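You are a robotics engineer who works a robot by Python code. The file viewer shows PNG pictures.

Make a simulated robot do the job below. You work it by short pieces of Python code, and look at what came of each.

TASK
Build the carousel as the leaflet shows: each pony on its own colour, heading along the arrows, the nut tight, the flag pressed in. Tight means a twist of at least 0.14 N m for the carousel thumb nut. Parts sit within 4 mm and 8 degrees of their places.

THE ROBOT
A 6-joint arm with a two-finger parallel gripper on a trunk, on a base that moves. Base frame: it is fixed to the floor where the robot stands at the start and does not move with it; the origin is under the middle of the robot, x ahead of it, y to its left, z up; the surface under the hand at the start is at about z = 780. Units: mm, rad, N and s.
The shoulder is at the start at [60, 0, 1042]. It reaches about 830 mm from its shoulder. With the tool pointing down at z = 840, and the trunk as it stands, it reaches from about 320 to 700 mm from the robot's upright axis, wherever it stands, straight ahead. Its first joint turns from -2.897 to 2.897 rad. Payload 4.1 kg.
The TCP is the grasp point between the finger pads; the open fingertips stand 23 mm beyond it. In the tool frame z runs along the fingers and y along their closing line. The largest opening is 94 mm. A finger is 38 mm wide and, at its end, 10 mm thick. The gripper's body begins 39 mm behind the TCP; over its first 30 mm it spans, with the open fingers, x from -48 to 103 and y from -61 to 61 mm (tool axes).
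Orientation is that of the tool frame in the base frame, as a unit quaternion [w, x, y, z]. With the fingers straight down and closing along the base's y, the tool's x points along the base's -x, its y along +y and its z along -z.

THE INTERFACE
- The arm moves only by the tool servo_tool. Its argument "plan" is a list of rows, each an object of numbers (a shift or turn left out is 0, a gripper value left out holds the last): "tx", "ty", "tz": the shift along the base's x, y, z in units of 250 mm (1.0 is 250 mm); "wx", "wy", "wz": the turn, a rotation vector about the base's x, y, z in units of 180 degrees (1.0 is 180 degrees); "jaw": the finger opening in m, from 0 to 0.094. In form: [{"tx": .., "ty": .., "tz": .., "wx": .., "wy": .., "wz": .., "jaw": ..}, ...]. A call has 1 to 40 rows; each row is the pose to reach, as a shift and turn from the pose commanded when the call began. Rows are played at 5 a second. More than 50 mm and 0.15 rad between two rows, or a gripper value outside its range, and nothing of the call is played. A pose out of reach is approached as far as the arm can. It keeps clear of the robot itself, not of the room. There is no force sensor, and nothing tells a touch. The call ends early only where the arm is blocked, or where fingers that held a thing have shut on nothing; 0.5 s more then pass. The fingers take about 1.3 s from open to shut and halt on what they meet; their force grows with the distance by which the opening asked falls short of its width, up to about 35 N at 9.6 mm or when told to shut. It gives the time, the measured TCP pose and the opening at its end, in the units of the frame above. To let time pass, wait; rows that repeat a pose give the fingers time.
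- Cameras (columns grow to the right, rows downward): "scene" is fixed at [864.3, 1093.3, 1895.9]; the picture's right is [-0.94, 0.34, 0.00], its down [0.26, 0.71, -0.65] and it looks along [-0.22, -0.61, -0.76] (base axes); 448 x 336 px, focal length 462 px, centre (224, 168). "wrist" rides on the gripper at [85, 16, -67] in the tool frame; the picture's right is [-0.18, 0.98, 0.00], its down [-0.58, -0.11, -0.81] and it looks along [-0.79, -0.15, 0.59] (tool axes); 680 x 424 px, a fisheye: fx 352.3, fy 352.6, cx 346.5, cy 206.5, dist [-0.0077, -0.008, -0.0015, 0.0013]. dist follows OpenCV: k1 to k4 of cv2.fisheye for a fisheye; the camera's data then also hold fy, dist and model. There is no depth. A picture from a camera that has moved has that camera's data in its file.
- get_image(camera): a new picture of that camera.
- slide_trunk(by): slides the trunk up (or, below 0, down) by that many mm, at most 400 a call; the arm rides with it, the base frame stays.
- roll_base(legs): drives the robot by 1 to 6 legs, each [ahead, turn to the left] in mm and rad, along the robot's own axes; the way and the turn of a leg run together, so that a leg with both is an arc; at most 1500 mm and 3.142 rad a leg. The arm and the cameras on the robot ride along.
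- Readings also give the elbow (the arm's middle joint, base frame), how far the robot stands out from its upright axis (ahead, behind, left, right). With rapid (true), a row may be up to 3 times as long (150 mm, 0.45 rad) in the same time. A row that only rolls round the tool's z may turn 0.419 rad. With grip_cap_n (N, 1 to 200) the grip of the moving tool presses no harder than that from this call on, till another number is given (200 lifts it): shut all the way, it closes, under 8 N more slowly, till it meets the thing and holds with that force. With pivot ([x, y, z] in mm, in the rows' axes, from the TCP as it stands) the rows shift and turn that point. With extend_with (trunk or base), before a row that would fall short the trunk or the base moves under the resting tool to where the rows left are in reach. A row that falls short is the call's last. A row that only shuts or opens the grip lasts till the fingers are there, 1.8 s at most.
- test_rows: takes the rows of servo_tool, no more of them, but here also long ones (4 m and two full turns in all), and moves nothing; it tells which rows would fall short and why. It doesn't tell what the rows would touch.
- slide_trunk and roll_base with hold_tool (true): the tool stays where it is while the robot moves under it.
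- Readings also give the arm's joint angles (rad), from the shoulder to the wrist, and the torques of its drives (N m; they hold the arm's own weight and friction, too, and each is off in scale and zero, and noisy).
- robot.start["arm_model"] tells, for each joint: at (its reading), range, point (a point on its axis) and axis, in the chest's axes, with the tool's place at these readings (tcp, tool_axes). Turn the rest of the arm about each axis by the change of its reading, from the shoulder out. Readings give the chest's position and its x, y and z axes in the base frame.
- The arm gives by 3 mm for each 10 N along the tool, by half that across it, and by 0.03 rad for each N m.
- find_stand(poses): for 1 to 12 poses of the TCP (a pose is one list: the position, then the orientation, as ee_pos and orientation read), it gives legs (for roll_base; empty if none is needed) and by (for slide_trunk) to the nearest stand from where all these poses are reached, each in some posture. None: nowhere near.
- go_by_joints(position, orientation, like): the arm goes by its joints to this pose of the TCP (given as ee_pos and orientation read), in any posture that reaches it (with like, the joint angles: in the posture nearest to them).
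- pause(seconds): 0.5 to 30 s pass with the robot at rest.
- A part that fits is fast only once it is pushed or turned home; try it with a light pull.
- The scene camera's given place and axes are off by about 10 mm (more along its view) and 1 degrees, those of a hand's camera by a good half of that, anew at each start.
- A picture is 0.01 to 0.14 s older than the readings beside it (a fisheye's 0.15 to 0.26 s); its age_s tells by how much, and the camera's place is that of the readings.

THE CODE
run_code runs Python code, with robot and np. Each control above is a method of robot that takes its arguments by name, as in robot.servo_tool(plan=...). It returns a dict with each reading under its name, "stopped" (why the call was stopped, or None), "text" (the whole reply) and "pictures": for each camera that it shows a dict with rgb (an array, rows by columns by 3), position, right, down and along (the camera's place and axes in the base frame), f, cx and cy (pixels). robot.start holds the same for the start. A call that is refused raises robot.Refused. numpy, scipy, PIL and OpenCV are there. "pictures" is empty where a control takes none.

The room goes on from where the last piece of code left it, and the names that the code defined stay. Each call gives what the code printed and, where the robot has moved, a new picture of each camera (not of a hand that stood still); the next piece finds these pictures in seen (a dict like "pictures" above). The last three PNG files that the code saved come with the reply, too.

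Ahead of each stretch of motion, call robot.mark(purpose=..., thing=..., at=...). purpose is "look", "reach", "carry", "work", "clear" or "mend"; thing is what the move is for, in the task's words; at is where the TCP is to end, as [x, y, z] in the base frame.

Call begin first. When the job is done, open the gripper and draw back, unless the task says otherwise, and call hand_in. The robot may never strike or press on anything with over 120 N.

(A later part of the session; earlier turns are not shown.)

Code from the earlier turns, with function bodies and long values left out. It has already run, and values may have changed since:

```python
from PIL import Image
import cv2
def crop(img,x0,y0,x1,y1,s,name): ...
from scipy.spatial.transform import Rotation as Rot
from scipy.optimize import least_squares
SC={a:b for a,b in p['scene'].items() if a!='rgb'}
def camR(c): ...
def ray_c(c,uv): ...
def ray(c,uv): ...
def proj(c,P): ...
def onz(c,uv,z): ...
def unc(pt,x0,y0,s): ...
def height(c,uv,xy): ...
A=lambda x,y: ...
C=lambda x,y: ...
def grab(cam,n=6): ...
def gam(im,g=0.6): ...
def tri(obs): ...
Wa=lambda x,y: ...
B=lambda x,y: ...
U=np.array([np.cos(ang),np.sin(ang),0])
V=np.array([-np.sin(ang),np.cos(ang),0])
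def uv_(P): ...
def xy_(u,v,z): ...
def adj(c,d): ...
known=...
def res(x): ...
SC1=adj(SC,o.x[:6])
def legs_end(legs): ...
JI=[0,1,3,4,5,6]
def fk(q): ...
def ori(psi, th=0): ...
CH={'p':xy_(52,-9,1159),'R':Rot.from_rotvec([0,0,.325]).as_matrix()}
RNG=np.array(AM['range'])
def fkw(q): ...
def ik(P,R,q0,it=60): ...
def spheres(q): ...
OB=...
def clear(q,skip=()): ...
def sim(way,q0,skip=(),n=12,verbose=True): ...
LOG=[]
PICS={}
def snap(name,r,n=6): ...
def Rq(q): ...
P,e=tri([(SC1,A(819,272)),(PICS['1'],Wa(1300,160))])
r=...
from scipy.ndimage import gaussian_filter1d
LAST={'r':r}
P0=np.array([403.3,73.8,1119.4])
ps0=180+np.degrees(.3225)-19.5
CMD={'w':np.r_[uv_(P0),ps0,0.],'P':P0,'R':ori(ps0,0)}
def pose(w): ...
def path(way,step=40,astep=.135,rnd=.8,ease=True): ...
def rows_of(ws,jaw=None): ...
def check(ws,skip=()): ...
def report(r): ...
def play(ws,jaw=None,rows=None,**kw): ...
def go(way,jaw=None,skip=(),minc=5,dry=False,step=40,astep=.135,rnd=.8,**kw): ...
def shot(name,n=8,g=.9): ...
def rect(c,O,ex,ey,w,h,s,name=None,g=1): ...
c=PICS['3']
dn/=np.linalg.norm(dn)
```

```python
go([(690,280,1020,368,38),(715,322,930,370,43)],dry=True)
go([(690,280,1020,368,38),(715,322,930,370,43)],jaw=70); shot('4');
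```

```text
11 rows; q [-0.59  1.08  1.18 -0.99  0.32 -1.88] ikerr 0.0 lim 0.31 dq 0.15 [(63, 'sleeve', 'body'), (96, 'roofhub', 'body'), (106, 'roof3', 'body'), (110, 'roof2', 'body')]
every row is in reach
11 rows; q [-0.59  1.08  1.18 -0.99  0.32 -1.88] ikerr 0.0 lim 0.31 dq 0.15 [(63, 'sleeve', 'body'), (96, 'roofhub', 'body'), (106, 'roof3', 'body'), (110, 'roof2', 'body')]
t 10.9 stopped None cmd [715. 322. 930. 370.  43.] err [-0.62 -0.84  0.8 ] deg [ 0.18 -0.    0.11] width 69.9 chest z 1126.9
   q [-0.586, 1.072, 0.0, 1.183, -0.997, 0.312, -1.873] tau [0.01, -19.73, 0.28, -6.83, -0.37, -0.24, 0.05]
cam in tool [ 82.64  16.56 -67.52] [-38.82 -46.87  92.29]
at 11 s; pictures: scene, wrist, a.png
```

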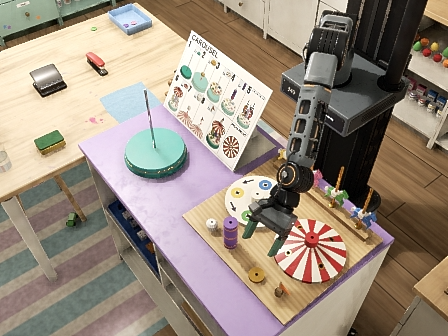

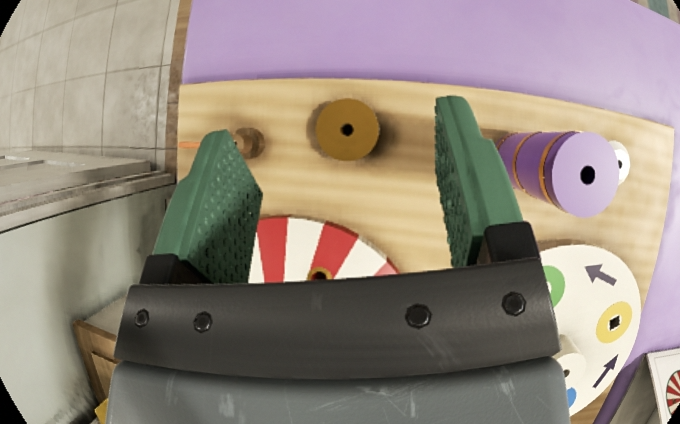

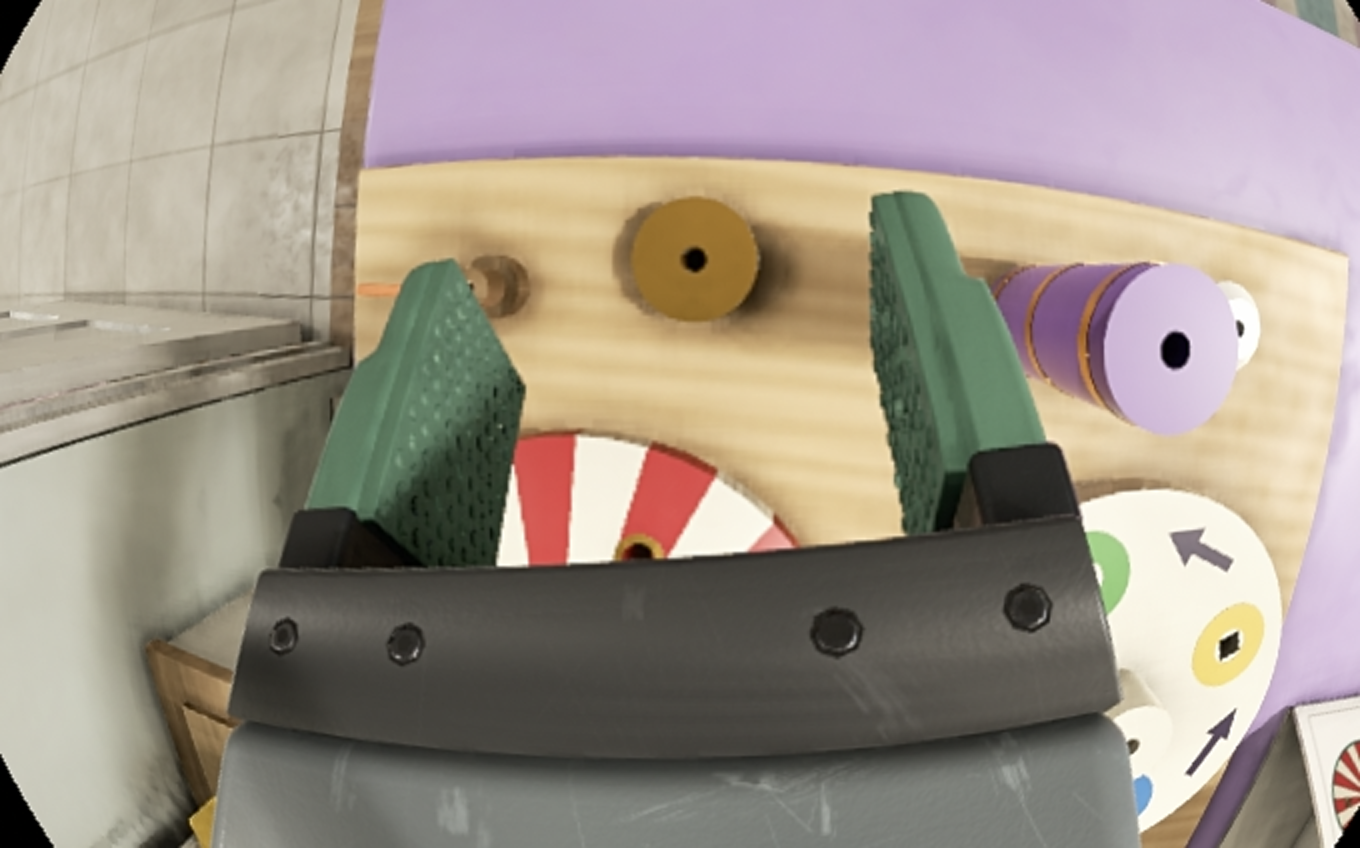

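```python
from scipy.ndimage import map_coordinates
def samp(img,uv):
    sh=uv.shape[:-1]; f=uv.reshape(-1,2)
    return np.stack([map_coordinates(img[...,k],[f[:,1],f[:,0]],order=1,mode='nearest') for k in range(3)],-1).reshape(sh+(3,))
def circ(c,px,z,r,tol=2.5,n=72,arc=None,it=3):
    ctr=onz(c,px,z); an=np.linspace(0,2*np.pi,n,endpoint=False) if arc is None else np.radians(np.linspace(arc[0],arc[1],n))
    D=np.cos(an)[:,None]*U+np.sin(an)[:,None]*V; mmpx=np.linalg.norm(ctr-c['position'])/c['f']
    for k in range(it):
        rs=r+np.linspace(-tol,tol,61); P=ctr+D[:,None]*rs[None,:,None]; uv=proj(c,P.reshape(-1,3)).reshape(n,-1,2)
        pr=samp(c['img'],uv); g=np.linalg.norm(gaussian_filter1d(pr,max(1,.6*mmpx/(rs[1]-rs[0])),axis=1,order=1,mode='nearest'),axis=2)
        j=g.argmax(1); E=P[np.arange(n),j]; e=uv[np.arange(n),j]; gm=g.max(1); H,Wd=c['img'].shape[:2]
        ok=(j>2)&(j<58)&(e[:,0]>1.5)&(e[:,0]<Wd-2.5)&(e[:,1]>1.5)&(e[:,1]<H-2.5)&(gm>.25*np.percentile(gm,70))
        o=least_squares(lambda x:np.linalg.norm(E[ok,:2]-x[:2],axis=1)-x[2],np.r_[ctr[:2],r],loss='cauchy',f_scale=.3*mmpx)
        ctr=np.r_[o.x[:2],z]; r=o.x[2]; tol=max(tol*.7,min(tol,2*mmpx))
    inl=ok&(np.abs(np.linalg.norm(E[:,:2]-ctr[:2],axis=1)-r)<.6*mmpx)
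    return dict(px=proj(c,ctr)[0],r=r,ctr=ctr,edge=e[inl],frac=inl.mean())
MR=Rot.from_rotvec(np.radians([-38.81,-46.79,92.40])).as_matrix(); MP=np.array([84.6,15.7,-66.9])
def toolpose(c):
    r=c['r']; R1=Rq(r['orientation']); R2=camR(c)@MR.T
    R=Rot.from_matrix([R1,R2]).mean().as_matrix()
    return (np.array(r['ee_pos'])+c['position']-R@MP)/2,R
CAL={'m':np.zeros(6),'v':{}}
def cam(name,m=None,v=None):
    c=PICS[name]; m=CAL['m'] if m is None else m; v=CAL['v'].get(name,np.zeros(6)) if v is None else v
    if 'tp' not in c: c['tp']=toolpose(c)
    P,R=c['tp']; R=Rot.from_rotvec(v[3:]).as_matrix()@R; P=P+v[:3]
    c2=dict(c); c2['position']=P+R@(MP+m[:3]); c2['right'],c2['down'],c2['along']=(R@MR@Rot.from_rotvec(m[3:6]).as_matrix()).T
    c2['P']=P; c2['R']=R
    return c2
OBS={}
FE={'blue':(803,17),'yellow':(803,17),'green':(803,17),'pink':(803,17),'hub':(833,3.7),'washer':(798,21),'sleeve':(890,18),'roofhub':(860,3.8)}
def addc(view,f,x,y,**k):
    z,r=FE[f]; d=circ(cam(view),Wa(x,y),z,r,**k); OBS[(view,f)]=(d['px'],.25); print(view,f,d['px']-Wa(x,y),'r %.2f frac %.2f'%(d['r'],d['frac'])); return d
def addp(view,f,px,s=.7): OBS[(view,f)]=(np.array(px,float),s)
for a in [('0','blue',1289,114),('0','hub',1339,210),('1','blue',1217,46),('1','pink',1307,61),('1','hub',1272,131),('2','blue',1025,60),('2','pink',1137,102),('2','green',1079,205),('2','hub',1073,162),('2','washer',1203,287),
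 ('3','blue',664,192),('3','pink',515,208),('3','green',480,69),('3','yellow',644,44),('3','hub',564,152),('3','washer',213,68),('3','sleeve',265,11),('3','roofhub',288,322),('2','roofhub',1329,185),('4','washer',694,259),('4','sleeve',1176,350),('4','yellow',1229,644),('4','hub',1133,745)]: addc(*a)
OBS.pop(('4','hub'))
addp('1','sleeve',Wa(1346,311)); addp('2','sleeve',Wa(1131,377)); addp('0','yellow',Wa(1246,232)); addp('2','yellow',Wa(973,176))
addp('1','bc1',Wa(1137,311),1); addp('2','bc1',Wa(896,337),1); addp('4','bc1',Wa(1348,256),1); addp('3','bc2',Wa(101,137),1); addp('4','bc2',Wa(361,169),1)
PT={}
def ba(sp=.45,sr=.0012,verbose=True,views=None):
    cnt={}
    ob={k:v for k,v in OBS.items() if views is None or k[0] in views}
    for (v,f) in ob: cnt[f]=cnt.get(f,0)+1
    F=[f for f in cnt if cnt[f]>1]; Vw=sorted({v for v,f in ob if f in F})
    for f in F:
        if f not in PT: PT[f]=tri([(cam(v),ob[(v,g)][0]) for v,g in ob if g==f])[0]
    by={v:([F.index(f) for (w,f) in ob if w==v and f in F],np.array([ob[(w,f)][0] for (w,f) in ob if w==v and f in F]),np.array([ob[(w,f)][1] for (w,f) in ob if w==v and f in F])) for v in Vw}
    nv=len(Vw)
    def res(x):
        m=x[:6]; vs=x[6:6+6*nv].reshape(-1,6); P=x[6+6*nv:].reshape(-1,3); r=[m[:3]/5,m[3:]/.01,(vs[:,:3]/sp).ravel(),(vs[:,3:]/sr).ravel()]
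        for v,d in zip(Vw,vs):
            i,px,s=by[v]; r.append(((proj(cam(v,m,d),P[i])-px)/s[:,None]).ravel())
        for fn in EXTRA: r.append(fn(m))
        return np.concatenate(r)
    x0=np.r_[CAL['m'],np.ravel([CAL['v'].get(v,np.zeros(6)) for v in Vw]),np.ravel([PT[f] for f in F])]
    o=least_squares(res,x0,x_scale='jac',loss='soft_l1',f_scale=2,max_nfev=15); x=o.x; sd=np.sqrt(np.diag(np.linalg.inv(o.jac.T@o.jac)))
    CAL['m']=x[:6]
    for i,v in enumerate(Vw): CAL['v'][v]=x[6+6*i:12+6*i]
    for i,f in enumerate(F): PT[f]=x[6+6*nv+3*i:9+6*nv+3*i]
    print('chi2 %.1f dof %d'%(2*o.cost,len(o.fun)-len(x)),'mount',x[:3],np.degrees(x[3:6]),'sd',sd[:3],np.degrees(sd[3:6]))
    if verbose:
        for v in Vw[-8:]: print(v,uv_(CAL['v'][v][:3]),np.degrees(CAL['v'][v][3:]),'maxres %.2f'%np.abs(proj(cam(v),[PT[F[i]] for i in by[v][0]])-by[v][1]).max())
        for i,f in enumerate(F): print(f,uv_(PT[f]),sd[6+6*nv+3*i:9+6*nv+3*i])
EXTRA=[]
ba()
```

```text
0 blue [-0.08  0.21] r 21.00 frac 1.00
0 hub [ 0.13 -0.18] r 3.93 frac 1.00
1 blue [0.01 0.37] r 20.82 frac 1.00
1 pink [0.27 0.21] r 20.87 frac 1.00
1 hub [0.08 0.33] r 3.81 frac 1.00
2 blue [ 0.3  -0.02] r 20.73 frac 1.00
2 pink [0.29 0.19] r 20.83 frac 1.00
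2 green [0.23 0.16] r 20.70 frac 0.92
2 hub [0.17 0.31] r 3.95 frac 1.00
2 washer [-0.15  1.21] r 21.94 frac 0.90
3 blue [-0.32  0.42] r 20.72 frac 1.00
3 pink [-0.37  0.15] r 20.76 frac 0.97
3 green [-0.49  0.16] r 20.78 frac 1.00
3 yellow [-0.37  0.43] r 20.75 frac 1.00
3 hub [-0.18  0.01] r 4.00 frac 1.00
3 washer [-0.04  0.3 ] r 21.86 frac 0.94
3 sleeve [-0.35  0.29] r 19.82 frac 0.51
3 roofhub [-0.18 -0.17] r 4.10 frac 1.00
2 roofhub [0.23 0.21] r 4.15 frac 1.00
4 washer [-0.12  0.04] r 21.67 frac 0.82
4 sleeve [-0.45 -0.08] r 19.84 frac 0.67
4 yellow [-0.17  0.56] r 20.80 frac 1.00
4 hub [-1.68  1.1 ] r 4.07 frac 0.58
chi2 169.6 dof 32 mount [0.6  2.65 0.01] [ 0.08  0.18 -0.02] sd [1.5  1.1  2.67] [0.18 0.18 0.16]
0 [0.02 0.19 0.1 ] [0.03 0.01 0.01] maxres 3.68
1 [ 0.31 -0.14 -0.03] [-0.01 -0.02 -0.06] maxres 3.63
2 [-0.04  0.47 -0.16] [0.02 0.06 0.06] maxres 3.14
3 [ 0.98 -0.67  0.12] [ 0.02 -0.15  0.  ] maxres 0.76
4 [ 0.54 -1.36  0.42] [-0.13 -0.07  0.08] maxres 1.15
blue [512.73 119.63 807.11] [0.89 0.75 3.43]
hub [571.87 146.98 837.31] [1.04 0.86 3.36]
pink [544.48 205.89 808.1 ] [1.14 1.09 3.48]
green [630.78 173.63 809.15] [1.25 1.07 3.55]
washer [738.52 334.47 794.89] [1.76 1.88 4.62]
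yellow [597.89  89.64 802.04] [1.09 0.63 3.46]
sleeve [726.19 210.27 890.05] [1.75 0.9  3.16]
roofhub [573.12 361.59 862.99] [1.78 2.   3.37]
bc1 [774.86  40.28 787.12] [2.   1.33 3.84]
bc2 [776.93 480.78 779.57] [2.13 7.27 9.08]
at 11 s; pictures: none, as the robot has not moved
```

```python
def resid(views=None):
    for (v,f),(px,s) in sorted(OBS.items()):
        if f in PT and (views is None or v in views): print(v,f,px,proj(cam(v),PT[f])[0]-px)
resid()
```

```text
0 blue [644.17  56.96] [0.12 0.12]
0 hub [669.38 104.57] [ 0.02 -0.  ]
0 yellow [622.75 115.75] [-0.6  -3.68]
1 bc1 [568.25 155.25] [-0.08 -1.65]
1 blue [608.26  23.12] [0.02 0.06]
1 hub [635.83  65.58] [0.03 0.02]
1 pink [653.52  30.46] [-0.09  0.24]
1 sleeve [672.75 155.25] [-0.59 -3.63]
2 bc1 [447.75 168.25] [ 0.42 -0.54]
2 blue [512.55  29.73] [ 0.04 -0.13]
2 green [539.48 102.41] [0.03 0.28]
2 hub [536.42  81.06] [0.22 0.17]
2 pink [568.54  50.94] [-0.06  0.07]
2 roofhub [664.48  92.46] [-1.06  0.34]
2 sleeve [565.25 188.25] [ 1.26 -3.01]
2 washer [601.1  144.46] [ 0.26 -3.08]
2 yellow [486.25  87.75] [-0.18 -3.14]
3 bc2 [50.25 68.25] [-0.09 -0.76]
3 blue [331.43  96.17] [ 0.09 -0.28]
3 green [239.26  34.41] [0.24 0.06]
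3 hub [281.57  75.76] [ 0.25 -0.2 ]
3 pink [256.88 103.9 ] [0.08 0.14]
3 roofhub [143.57 160.58] [0.08 0.44]
3 sleeve [131.9    5.54] [-0.23 -0.4 ]
3 washer [106.21  34.05] [-0.5  -0.06]
3 yellow [321.38  22.18] [-0.31  0.26]
4 bc1 [673.75 127.75] [ 1.15 -0.68]
4 bc2 [180.25  84.25] [-0.31  0.37]
4 sleeve [587.3  174.67] [-0.05 -0.36]
4 washer [346.63 129.29] [ 0.07 -0.09]
4 yellow [614.08 322.31] [ 0.39 -0.16]
at 11 s; pictures: none, as the robot has not moved
```

```python
def gn(res,x0,it=8,eps=None):
    x=np.array(x0,float)
    for k in range(it):
        r0=res(x); J=np.array([(res(x+1e-5*e)-r0)/1e-5 for e in np.eye(len(x))]).T
        w=np.ones_like(r0) if k<2 else 1/np.sqrt(1+(r0/3)**2)
        H=(J*w[:,None]**2).T@J; d=-np.linalg.solve(H+1e-9*np.eye(len(x)),(J*w[:,None]**2).T@r0); x+=d
        if k>2 and np.abs(d).max()<.02: break
    return x,res(x),np.sqrt(np.abs(np.diag(np.linalg.inv(H+1e-9*np.eye(len(x))))))
def ba(sp=.45,sr=.0012,verbose=True,views=None,show=None):
    cnt={}
    ob={k:v for k,v in OBS.items() if views is None or k[0] in views}
    for (v,f) in ob: cnt[f]=cnt.get(f,0)+1
    F=[f for f in cnt if cnt[f]>1]; Vw=sorted({v for v,f in ob if f in F},key=int)
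    for f in F:
        if f not in PT: PT[f]=tri([(cam(v),ob[(v,g)][0]) for v,g in ob if g==f])[0]
    by={v:([F.index(f) for (w,f) in ob if w==v and f in F],np.array([ob[(w,f)][0] for (w,f) in ob if w==v and f in F]),np.array([ob[(w,f)][1] for (w,f) in ob if w==v and f in F])) for v in Vw}
    nv=len(Vw); cache={}
    def res(x):
        m=x[:6]; vs=x[6:6+6*nv].reshape(-1,6); P=x[6+6*nv:].reshape(-1,3); r=[m[:3]/5,m[3:]/.01,(vs[:,:3]/sp).ravel(),(vs[:,3:]/sr).ravel()]
        for v,d in zip(Vw,vs):
            i,px,s=by[v]; key=(v,m.tobytes(),d.tobytes(),P[i].tobytes())
            if key not in cache: cache[key]=((proj(cam(v,m,d),P[i])-px)/s[:,None]).ravel()
            r.append(cache[key])
        for fn in EXTRA: r.append(fn(m))
        return np.concatenate(r)
    x0=np.r_[CAL['m'],np.ravel([CAL['v'].get(v,np.zeros(6)) for v in Vw]),np.ravel([PT[f] for f in F])]
    x,rr,sd=gn(res,x0,5)
    CAL['m']=x[:6]
    for i,v in enumerate(Vw): CAL['v'][v]=x[6+6*i:12+6*i]
    for i,f in enumerate(F): PT[f]=x[6+6*nv+3*i:9+6*nv+3*i]
    print('chi2 %.1f dof %d'%(rr@rr,len(rr)-len(x)),'mount',x[:3],np.degrees(x[3:6]),'sd',sd[:3],np.degrees(sd[3:6]))
    if verbose:
        for v in Vw[-6:]: print(v,uv_(CAL['v'][v][:3]),np.degrees(CAL['v'][v][3:]),'maxres %.2f'%np.abs(proj(cam(v),[PT[F[i]] for i in by[v][0]])-by[v][1]).max())
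        for i,f in enumerate(F):
            if show is None or f in show: print(f,uv_(PT[f]),sd[6+6*nv+3*i:9+6*nv+3*i])
ba(); resid()
```

```text
chi2 15.7 dof 32 mount [ 3.48  4.76 -2.07] [ 0.08  0.01 -0.31] sd [0.97 0.85 1.89] [0.13 0.14 0.11]
0 [-0.03 -0.16 -0.2 ] [-0.05  0.01 -0.01] maxres 0.27
1 [ 0.23 -0.32 -0.04] [-0.03 -0.03 -0.07] maxres 0.33
2 [-0.36  0.49  0.2 ] [0.08 0.05 0.1 ] maxres 0.60
3 [0.13 0.29 0.  ] [ 0.03  0.   -0.03] maxres 0.22
4 [-0.   -0.27  0.03] [-0.02 -0.01  0.01] maxres 0.14
blue [511.18 121.84 804.58] [0.61 0.61 2.6 ]
hub [571.05 149.81 834.41] [0.73 0.62 2.53]
pink [543.29 209.72 804.44] [0.81 0.83 2.65]
green [631.12 177.49 804.69] [0.91 0.75 2.74]
washer [738.91 334.79 798.49] [1.35 1.22 2.97]
yellow [598.97  89.88 803.77] [0.72 0.5  2.61]
sleeve [726.87 210.38 893.21] [1.22 0.65 2.25]
roofhub [571.86 370.31 858.88] [1.18 1.37 2.56]
bc1 [775.5   40.89 786.92] [1.55 1.16 3.03]
bc2 [776.29 477.63 788.6 ] [1.76 5.6  7.04]
0 blue [644.17  56.96] [-0.01  0.04]
0 hub [669.38 104.57] [-0.05 -0.06]
0 yellow [622.75 115.75] [-0.27 -0.08]
1 bc1 [568.25 155.25] [-0.13 -0.2 ]
1 blue [608.26  23.12] [-0.1   0.06]
1 hub [635.83  65.58] [-0.06  0.04]
1 pink [653.52  30.46] [0.06 0.03]
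1 sleeve [672.75 155.25] [-0.33 -0.02]
2 bc1 [447.75 168.25] [0.05 0.29]
2 blue [512.55  29.73] [-0.   -0.06]
2 green [539.48 102.41] [0.03 0.  ]
2 hub [536.42  81.06] [0.08 0.07]
2 pink [568.54  50.94] [ 0.04 -0.04]
2 roofhub [664.48  92.46] [0.04 0.01]
2 sleeve [565.25 188.25] [0.36 0.06]
2 washer [601.1  144.46] [ 0.12 -0.05]
2 yellow [486.25  87.75] [-0.6  -0.25]
3 bc2 [50.25 68.25] [-0.2  -0.22]
3 blue [331.43  96.17] [-0.08  0.07]
3 green [239.26  34.41] [ 0.02 -0.02]
3 hub [281.57  75.76] [0.01 0.03]
3 pink [256.88 103.9 ] [ 0.05 -0.06]
3 roofhub [143.57 160.58] [ 0.03 -0.03]
3 sleeve [131.9    5.54] [-0.03 -0.06]
3 washer [106.21  34.05] [0.01 0.01]
3 yellow [321.38  22.18] [-0.1   0.07]
4 bc1 [673.75 127.75] [-0.04  0.04]
4 bc2 [180.25  84.25] [-0.01  0.14]
4 sleeve [587.3  174.67] [-0.01  0.03]
4 washer [346.63 129.29] [ 0.04 -0.03]
4 yellow [614.08 322.31] [ 0.05 -0.01]
at 11 s; pictures: none, as the robot has not moved
```

```python
def overlay(c,lines,box=(0,0,680,424),s=2,name='a.png',g=.8):
    x0,y0,x1,y1=[int(b) for b in box]; x0=max(x0,0); y0=max(y0,0)
    im=cv2.resize(gam(c['img'][y0:y1,x0:x1],g).astype(np.uint8),None,fx=s,fy=s,interpolation=cv2.INTER_CUBIC)
    for L,col in lines:
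        uv=(proj(c,L)-[x0,y0]+.5)*s-.5
        if len(uv)==1: cv2.drawMarker(im,tuple(int(round(a)) for a in uv[0]),col,cv2.MARKER_CROSS,12,1)
        else: cv2.polylines(im,[(uv*16).round().astype(np.int32)],False,col,1,cv2.LINE_AA,4)
    if name: Image.fromarray(im).save(name)
    return im
def seg(*P,n=10): return np.vstack([np.linspace(a,b,n) for a,b in zip(P[:-1],P[1:])])
def ring(P,r,n=64): a=np.linspace(0,2*np.pi,n); return np.array(P)+r*np.c_[np.cos(a),np.sin(a),0*a]
def pads(c,w):
    return [(seg(*[c['P']+c['R']@[x,s*w/2,z] for x,z in [(19,-23),(19,23),(-19,23),(-19,-23),(19,-23)]]),(255,0,0)) for s in (1,-1)]
c=cam('4'); overlay(c,pads(c,69.9),(150,100,300,300),6,'a.png'); overlay(c,pads(c,69.9),(400,80,550,280),6,'b.png')
addp('4','nut',Wa(1238,328),1); addp('1','nut',Wa(1240,275),1); print(uv_(tri([(cam(v),OBS[(v,'nut')][0]) for v in '14'])[0]))
c=cam('3'); Pr=PT['roofhub'].copy()
overlay(c,[(ring([*Pr[:2],z],102),col) for z,col in [(787,(0,0,255)),(800,(0,255,0))]]+[(ring([*PT['washer'][:2],z],21.8),col) for z,col in [(787,(0,0,255)),(798.5,(0,255,0))]],(20,0,240,190),6,'c.png')
```

```text
[733.58 135.93 819.03]
at 11 s; pictures: a.png, b.png, c.png
```

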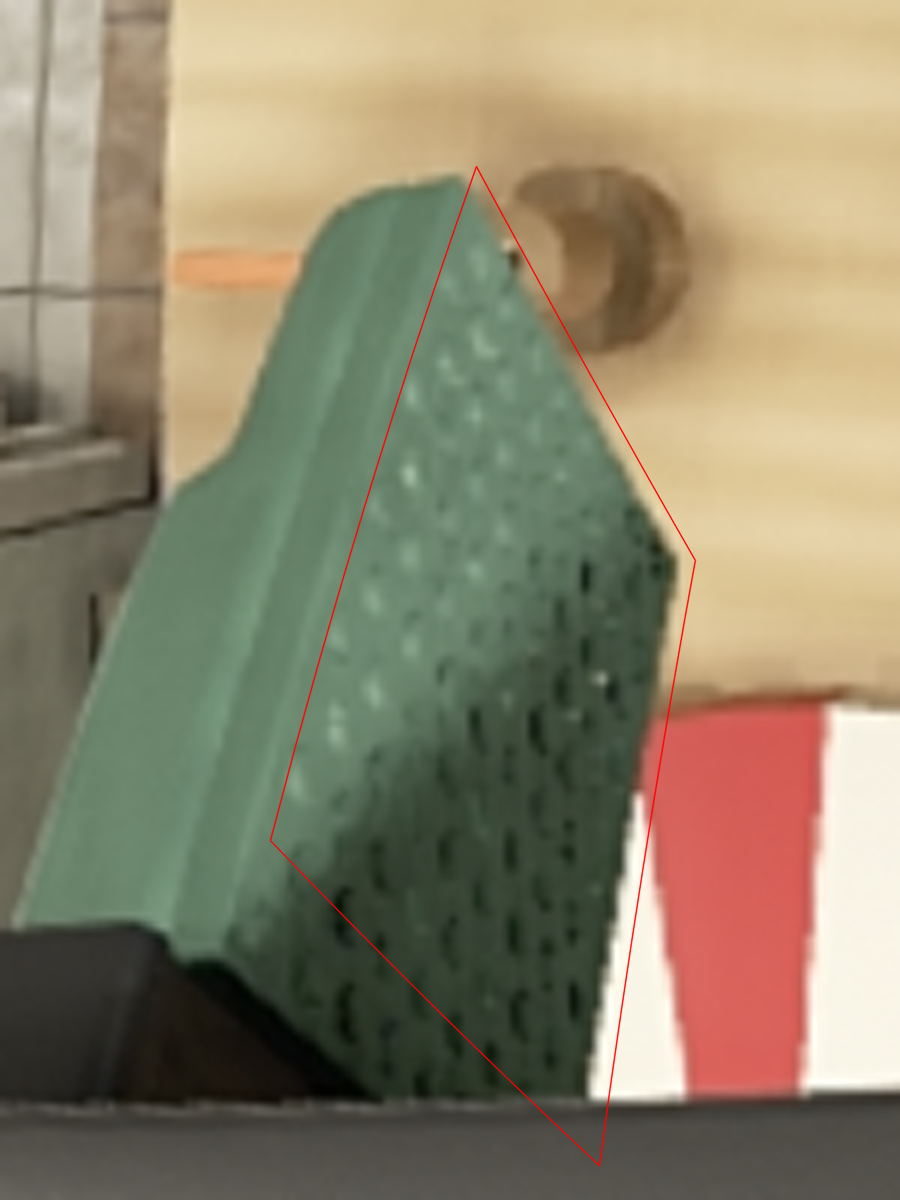

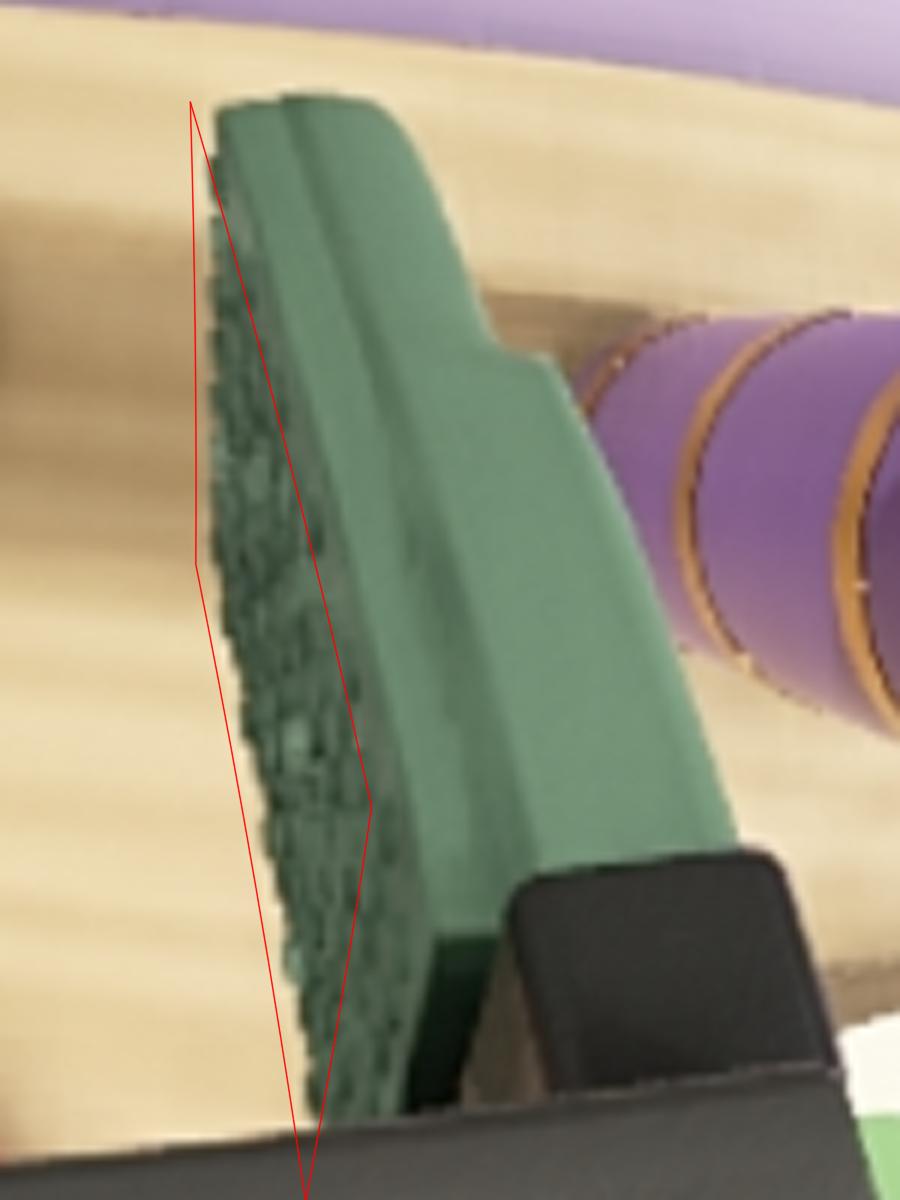

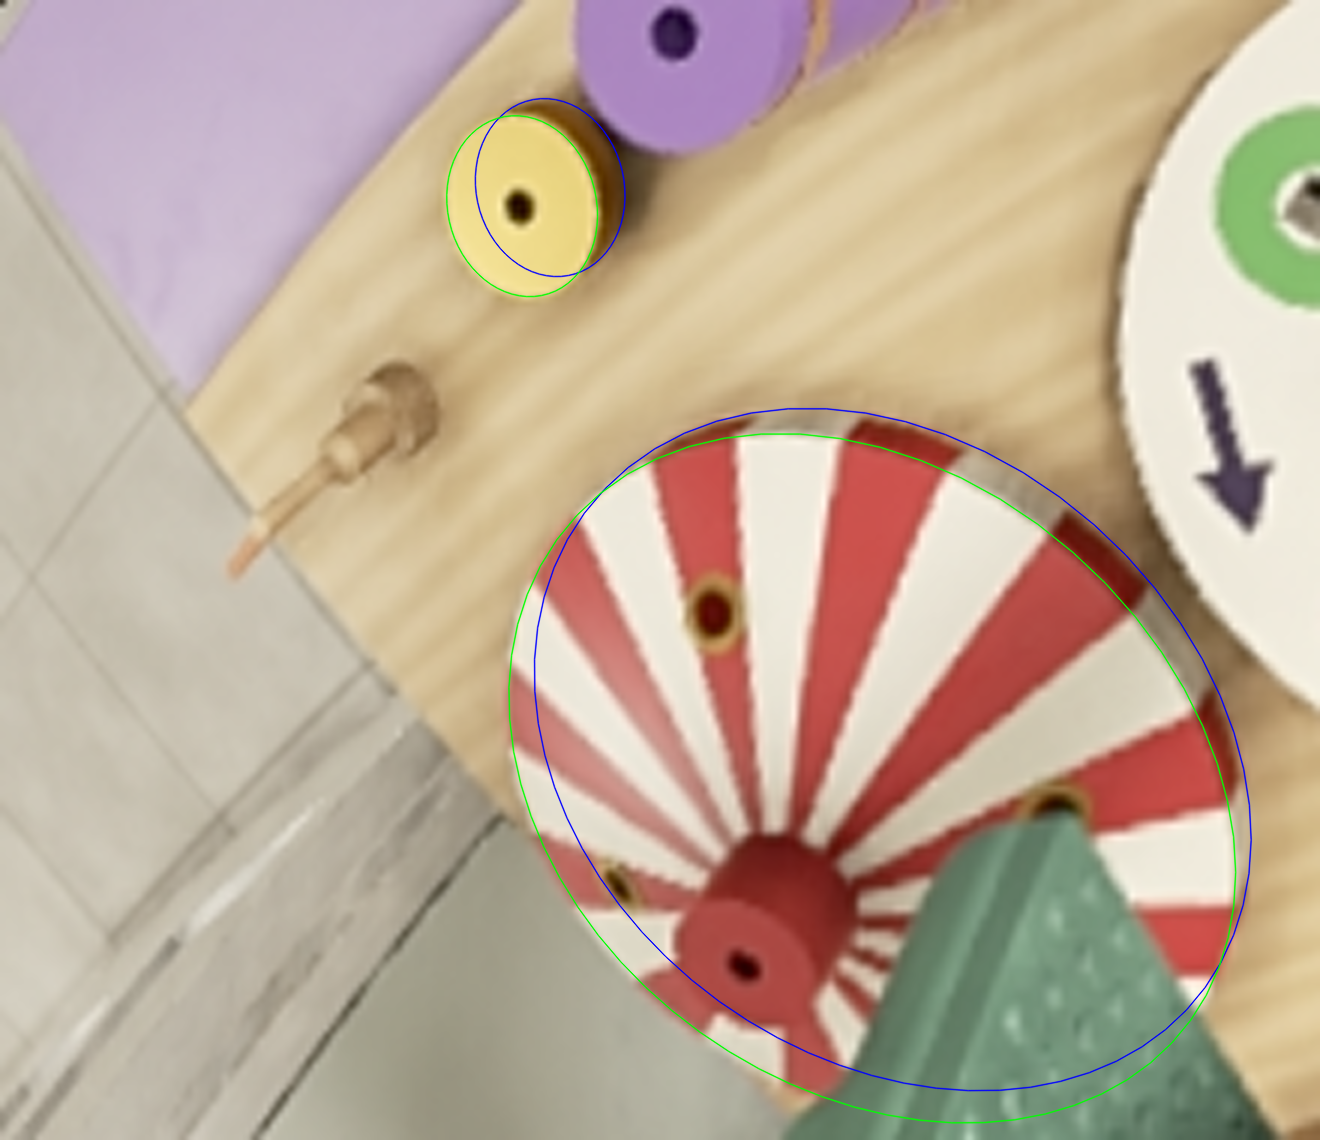

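```python
def setob(k,P,r,z): OB[k]=(np.r_[P[:2],0],r,z)
setob('plat',PT['hub'],98,805); setob('hub',PT['hub'],18,835); setob('roof',PT['roofhub'],102,802); setob('roof2',PT['roofhub'],75,818); setob('roof3',PT['roofhub'],45,830); setob('roofhub',PT['roofhub'],19,860); setob('sleeve',PT['sleeve'],20,894); setob('nut',xy_(734,136,0),16,820); setob('flag',xy_(729,410,0),10,865)
for k,v in [('py',106),('pp',204),('pg',304),('pb',403)]: setob(k,xy_(408,v,0),5,975)
def hd(psi): return np.array([np.cos(np.radians(psi)),np.sin(np.radians(psi))])
w=uv_(PT['washer'])[:2]-1.8*hd(370)
go([(*w,850,370,43)],jaw=60,skip=('table',)); shot('5');
```

```text
4 rows; q [-0.59  1.36  0.87 -0.93  0.33 -1.94] ikerr 0.0 lim 0.70 dq 0.10 [(33, 'flag', 'body'), (39, 'roof2', 'body'), (41, 'sleeve', 'body'), (44, 'roof', 'body')]
t 12.2 stopped None cmd [737.14 334.48 850.   370.    43.  ] err [ 0.89 -0.16  1.8 ] deg [ 0.18 -0.    0.11] width 60.0 chest z 1126.9
   q [-0.586, 1.36, 0.0, 0.866, -0.92, 0.33, -1.957] tau [0.41, -20.35, 0.1, -6.68, -0.43, -0.33, 0.04]
cam in tool [ 83.93  15.38 -68.09] [-38.77 -46.76  92.29]
at 12 s; pictures: scene, wrist, a.png
```

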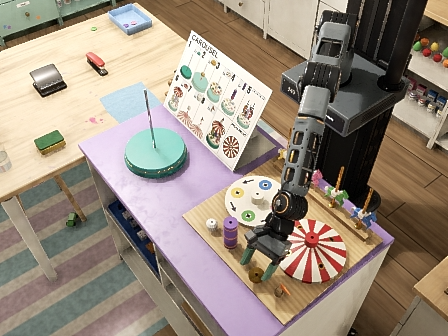

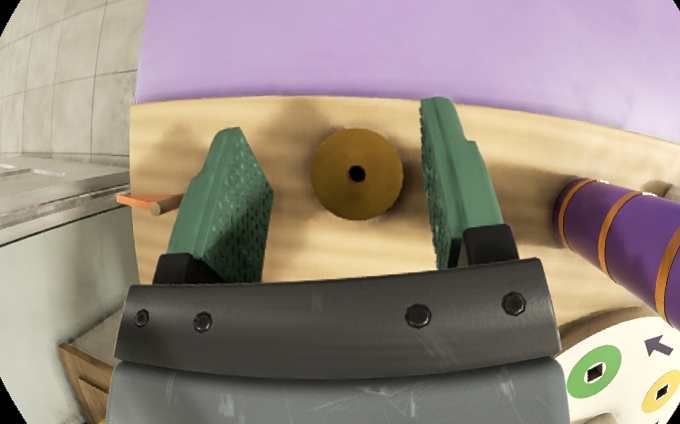

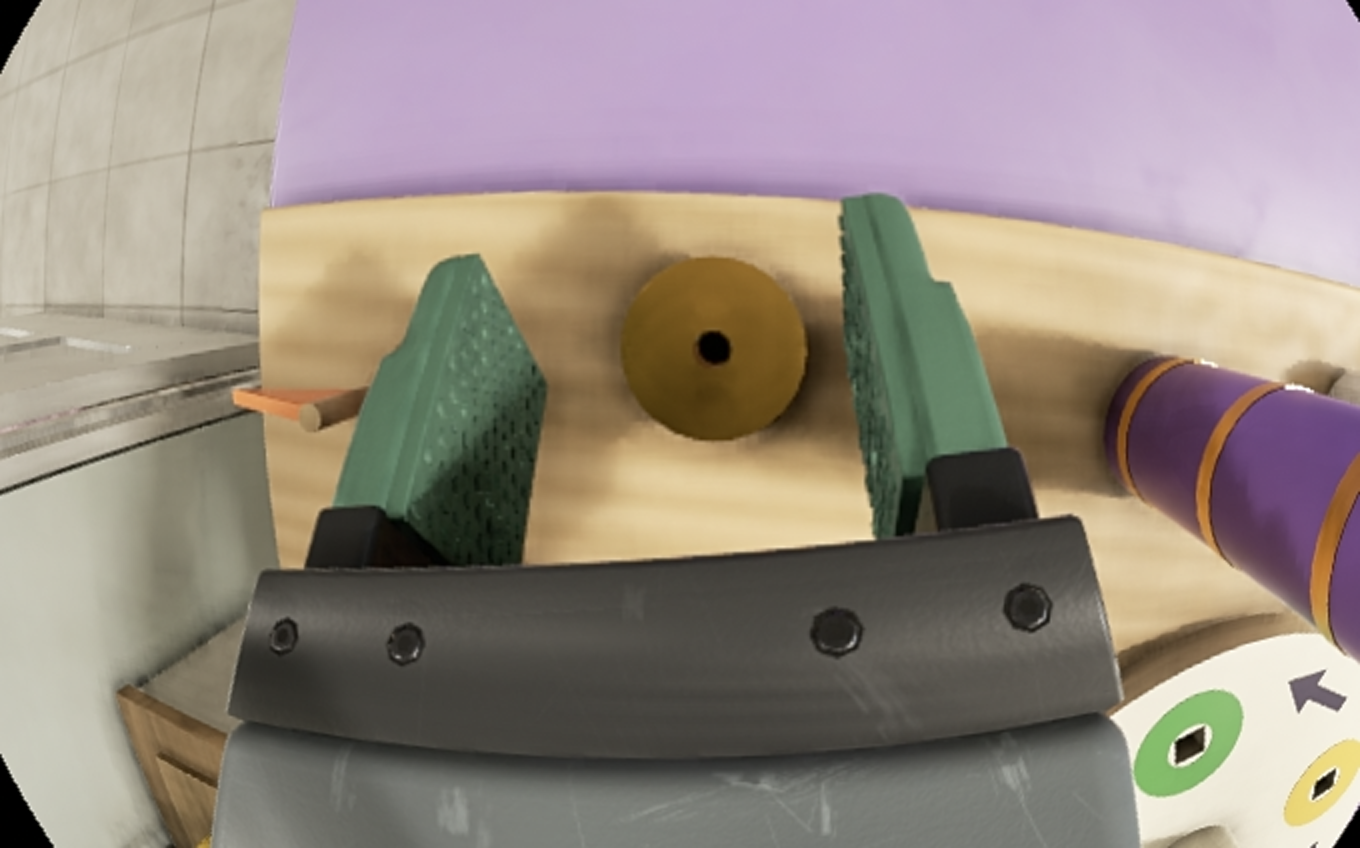

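```python
for k in ('blue','yellow','green','pink'): FE[k]=(804,20.7)
FE['washer']=(798,21.8); FE['sleeve']=(893,19.6); FE['hub']=(834,3.95); FE['roofhub']=(859,4.1)
def autoc(view,f,**k):
    px=proj(cam(view),PT[f])[0]; return addc(view,f,px[0]*2+.5,px[1]*2+.5,**k)
for f in ('washer','green','yellow'): autoc('5',f)
addp('5','bc2',Wa(262,210),1)
addp('5','flagtop',Wa(310,418),.6); addp('3','flagtop',unc((255,532),20,0,6),1)
FC=[([19,-1,69.9],unc((458,177),150,100,6)),([-19,-1,69.9],unc((678,557),150,100,6)),([19,1,69.9],unc((218,107),400,80,6)),([19,-1,60],Wa(478,254)),([-19,-1,60],Wa(547,381)),([19,1,60],Wa(842,198)),([19,-1,94],Wa(397,272)),([-19,-1,94],Wa(475,397)),([19,1,94],Wa(945,187))]
def tcam(m=None):
    m=CAL['m'] if m is None else m
    c=dict(PICS['0']); c['position']=MP+m[:3]; c['right'],c['down'],c['along']=(MR@Rot.from_rotvec(m[3:6]).as_matrix()).T; return c
def fres(m): return np.ravel([proj(tcam(m),[x,s*(w/2+.5),23])[0]-px for (x,s,w),px in FC])/3.5
ba(); print(fres(CAL['m'])*3.5)
EXTRA=[fres]; ba(); print(fres(CAL['m'])*3.5)
c=cam('5'); print(uv_(c['P']))
for v in '345': print(circ(cam(v),proj(cam(v),PT['washer'])[0],PT['washer'][2],21.8)['r'],circ(cam(v),proj(cam(v),PT['washer'])[0],PT['washer'][2],4,1.5)['r'])
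```

```text
5 washer [ 3.17 -2.66] r 22.11 frac 0.76
5 green [ 2.68 -0.97] r 21.22 frac 0.97
5 yellow [ 2.98 -0.45] r 21.59 frac 0.78
chi2 30.9 dof 42 mount [ 3.12  5.03 -2.52] [ 0.14 -0.07 -0.23] sd [0.89 0.82 1.69] [0.13 0.12 0.1 ]
0 [-0.07 -0.12 -0.19] [-0.04  0.01 -0.  ] maxres 0.17
1 [ 0.2  -0.32 -0.04] [-0.03 -0.03 -0.06] maxres 0.60
2 [-0.24  0.46  0.17] [0.07 0.03 0.09] maxres 0.56
3 [ 0.13  0.27 -0.04] [ 0.02  0.01 -0.04] maxres 1.11
4 [ 0.64 -1.    0.42] [-0.08 -0.03  0.01] maxres 0.25
5 [-0.61  0.56 -0.3 ] [0.06 0.   0.  ] maxres 0.18
blue [511.5  121.61 805.29] [0.56 0.53 2.15]
hub [571.34 149.39 835.13] [0.64 0.52 2.08]
pink [543.76 209.32 805.15] [0.72 0.67 2.18]
green [631.34 177.1  805.16] [0.73 0.49 2.16]
washer [739.38 333.75 799.13] [1.09 0.87 2.44]
yellow [599.16  89.46 804.78] [0.62 0.46 2.2 ]
sleeve [726.98 209.56 893.94] [0.98 0.57 1.94]
roofhub [572.64 369.53 859.55] [1.04 1.07 2.12]
bc1 [775.29  40.09 787.6 ] [1.34 1.14 2.63]
bc2 [776.97 476.34 789.63] [1.53 4.33 5.21]
nut [733.91 134.75 819.81] [1.21 1.32 2.75]
flagtop [728.27 406.93 851.35] [2.08 2.9  4.3 ]
[ 1.36 -2.42  1.47 -0.12 -3.99 -2.44  0.83 -2.67  1.5   0.67 -3.89 -2.25  0.88 -2.81  1.87 -2.66 -4.42 -1.37]
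chi2 34.8 dof 60 mount [ 2.63  4.67 -1.14] [ 0.21 -0.06 -0.22] sd [0.7  0.51 0.71] [0.11 0.08 0.07]
0 [-0.1  -0.09 -0.2 ] [-0.04  0.02  0.01] maxres 0.12
1 [ 0.21 -0.31 -0.03] [-0.03 -0.04 -0.06] maxres 0.64
2 [-0.19  0.54  0.19] [0.07 0.03 0.1 ] maxres 0.56
3 [0.26 0.16 0.02] [ 0.02 -0.   -0.06] maxres 0.97
4 [ 0.38 -1.    0.4 ] [-0.08 -0.03  0.  ] maxres 0.26
5 [-0.69  0.58 -0.37] [ 0.06  0.   -0.  ] maxres 0.28
blue [511.78 121.73 803.45] [0.39 0.45 1.16]
hub [571.64 149.5  833.36] [0.39 0.45 1.11]
pink [544.07 209.51 803.3 ] [0.44 0.55 1.22]
green [631.67 177.28 803.29] [0.4  0.43 1.21]
washer [739.94 334.26 797.03] [0.51 0.58 1.41]
yellow [599.46  89.57 802.94] [0.39 0.43 1.26]
sleeve [727.35 209.8  892.25] [0.46 0.47 1.03]
roofhub [572.97 369.76 857.78] [0.64 0.89 1.24]
bc1 [775.79  40.03 785.7 ] [1.12 1.12 1.81]
bc2 [777.72 477.47 787.38] [1.05 4.1  4.77]
nut [734.38 134.77 817.93] [0.93 1.3  2.04]
flagtop [728.65 408.05 849.07] [1.91 2.64 3.77]
[ 0.7  -0.65  1.28  2.03 -2.28 -0.88  0.3  -0.92  1.4   2.82 -2.34 -0.68 -0.03 -1.03  1.48 -0.54 -2.35  0.18]
[736.68 334.92 851.63]
22.09391617352377 4.091064689337971
22.028905072692034 4.148080728164373
22.022468768193555 3.842556071975394
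at 12 s; pictures: none, as the robot has not moved
```

```python
def rel(du=0,dv=0,dz=0,dp=0,dt=0): return CMD['w']+np.array([du,dv,dz,dp,dt])
def grip(mm,**kw):
    r=robot.servo_tool(plan=[{'jaw':mm/1000}],**kw); LAST['r']=r; report(r); return r
go([rel(1.2,-.7,-32)],skip=('table',),minc=3)
grip(0); shot('6');
```

```text
3 rows; q [-0.58  1.46  0.77 -0.94  0.33 -1.94] ikerr 0.0 lim 0.60 dq 0.05 [(9, 'flag', 'body'), (12, 'roof', 'body'), (21, 'roof2', 'body'), (27, 'table', 'body')]
t 13.2 stopped None cmd [738.34 333.78 818.   370.    43.  ] err [-0.67  1.62  0.9 ] deg [0.13 0.   0.21] width 60.0 chest z 1126.9
   q [-0.585, 1.459, 0.0, 0.771, -0.93, 0.325, -1.944] tau [0.08, -19.95, 0.14, -7.17, -0.42, -0.14, 0.04]
t 14.4 stopped None cmd [738.34 333.78 818.   370.    43.  ] err [-1.24  1.5   0.7 ] deg [ 0.18 -0.    0.11] width 43.3 chest z 1126.9
   q [-0.585, 1.456, 0.0, 0.777, -0.939, 0.323, -1.936] tau [0.42, -20.01, 0.15, -6.37, -0.25, -0.16, -0.02]
cam in tool [ 84.61  18.13 -67.06] [-38.81 -46.71  92.24]
at 14 s; pictures: scene, wrist, a.png
```

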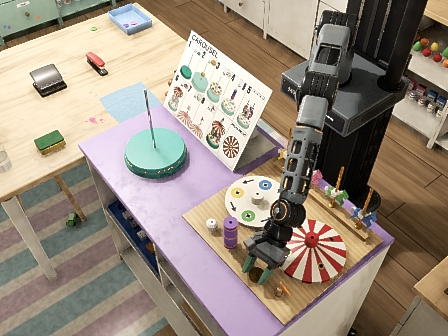

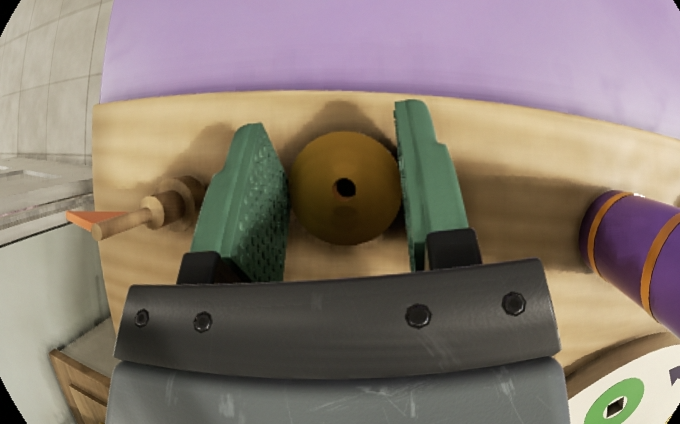

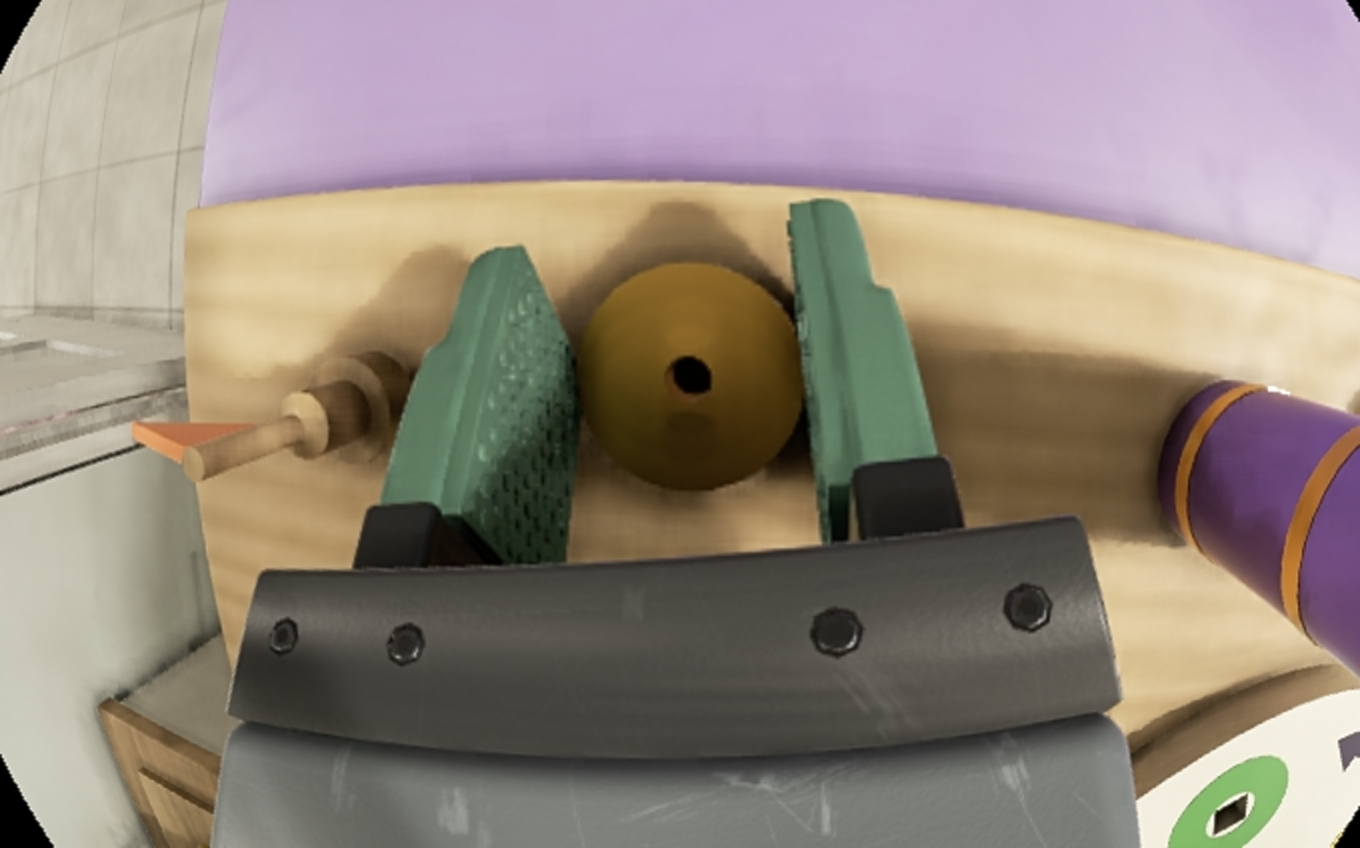

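```python
autoc('6','green'); addp('6','flagtop',Wa(193,463),.6); addp('6','bc2',Wa(187,211),1)
addp('1','rodfoot',Wa(856,378),.7); addp('2','rodfoot',Wa(566,344),.7)
# refit the scene camera on the measured points
SO=[('blue',C(512,419)),('yellow',C(345,466)),('green',C(409,605)),('pink',C(583,554)),('hub',C(464,472)),('washer',C(460,957)),('sleeve',C(303,643)),('roofhub',C(793,733)),('bc1',C(15,605)),('nut',C(191,641))]
o=least_squares(lambda x:np.r_[np.ravel([proj(adj(SC,x),PT[f])[0]-px for f,px in SO])/.3,np.ravel([proj(adj(SC,x),Q)[0]-px for Q,px in known])/.8,x[:3]/15],np.zeros(6),x_scale=[1,1,1,.001,.001,.001])
SC1=adj(SC,o.x); print(o.cost,o.x[:3],np.degrees(o.x[3:]))
RF,e=tri([(cam('1'),Wa(856,378)),(cam('2'),Wa(566,344)),(SC1,A(463,442))]); print(uv_(RF),e); RT=height(SC1,A(436,269),RF); print(uv_(RT))
setob('rod',RF,4,RT[2]); setob('base',RF,104,RF[2])
c=cam('6'); d=circ(c,Wa(689,376),797,22); WT=c['R'].T@(d['ctr']-c['P']); print('washer in tool',WT,d['r'],d['frac'],d['px'])
robot.mark(purpose='carry',thing='washer',at=[float(RF[0]),float(RF[1]),1010])
w=uv_(RF)[:2]-60*hd(300)
go([rel(-5,0,90),(700,230,1020,355,43),(*w,RT[2]+55,300,43)],skip=('table',),minc=3); shot('7');
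```

```text
6 green [-0.42  2.9 ] r 21.24 frac 0.61
6.902788270716758 [  3.47   7.19 -30.03] [ 1.23 -0.32  0.34]
[ 694.96 -223.14  820.16] [array([-0.2, -0.2]), array([-0. ,  0.4]), array([0.1, 0.1])]
[ 692.88 -222.08 1061.43]
washer in tool [-14.18   0.04  16.52] 22.095627890158116 0.6388888888888888 [343.75 189.34]
19 rows; q [ 0.09  0.52  1.57 -0.9   0.78 -1.63] ikerr 0.0 lim 0.65 dq 0.13 [(18, 'flag', 'body'), (27, 'roof', 'body'), (30, 'roof2', 'body'), (40, 'sleeve', 'body')]
t 18.7 stopped None cmd [ 664.96 -171.18 1116.43  300.     43.  ] err [-0.78 -1.11  0.17] deg [-0.07 -0.29 -0.07] width 43.3 chest z 1126.9
   q [0.096, 0.517, 0.0, 1.574, -0.906, 0.771, -1.621] tau [-0.21, -15.08, 0.14, -7.46, -0.83, 0.02, 0.05]
cam in tool [ 84.17  16.83 -65.77] [-38.81 -46.8   92.38]
at 19 s; pictures: scene, wrist, a.png
```

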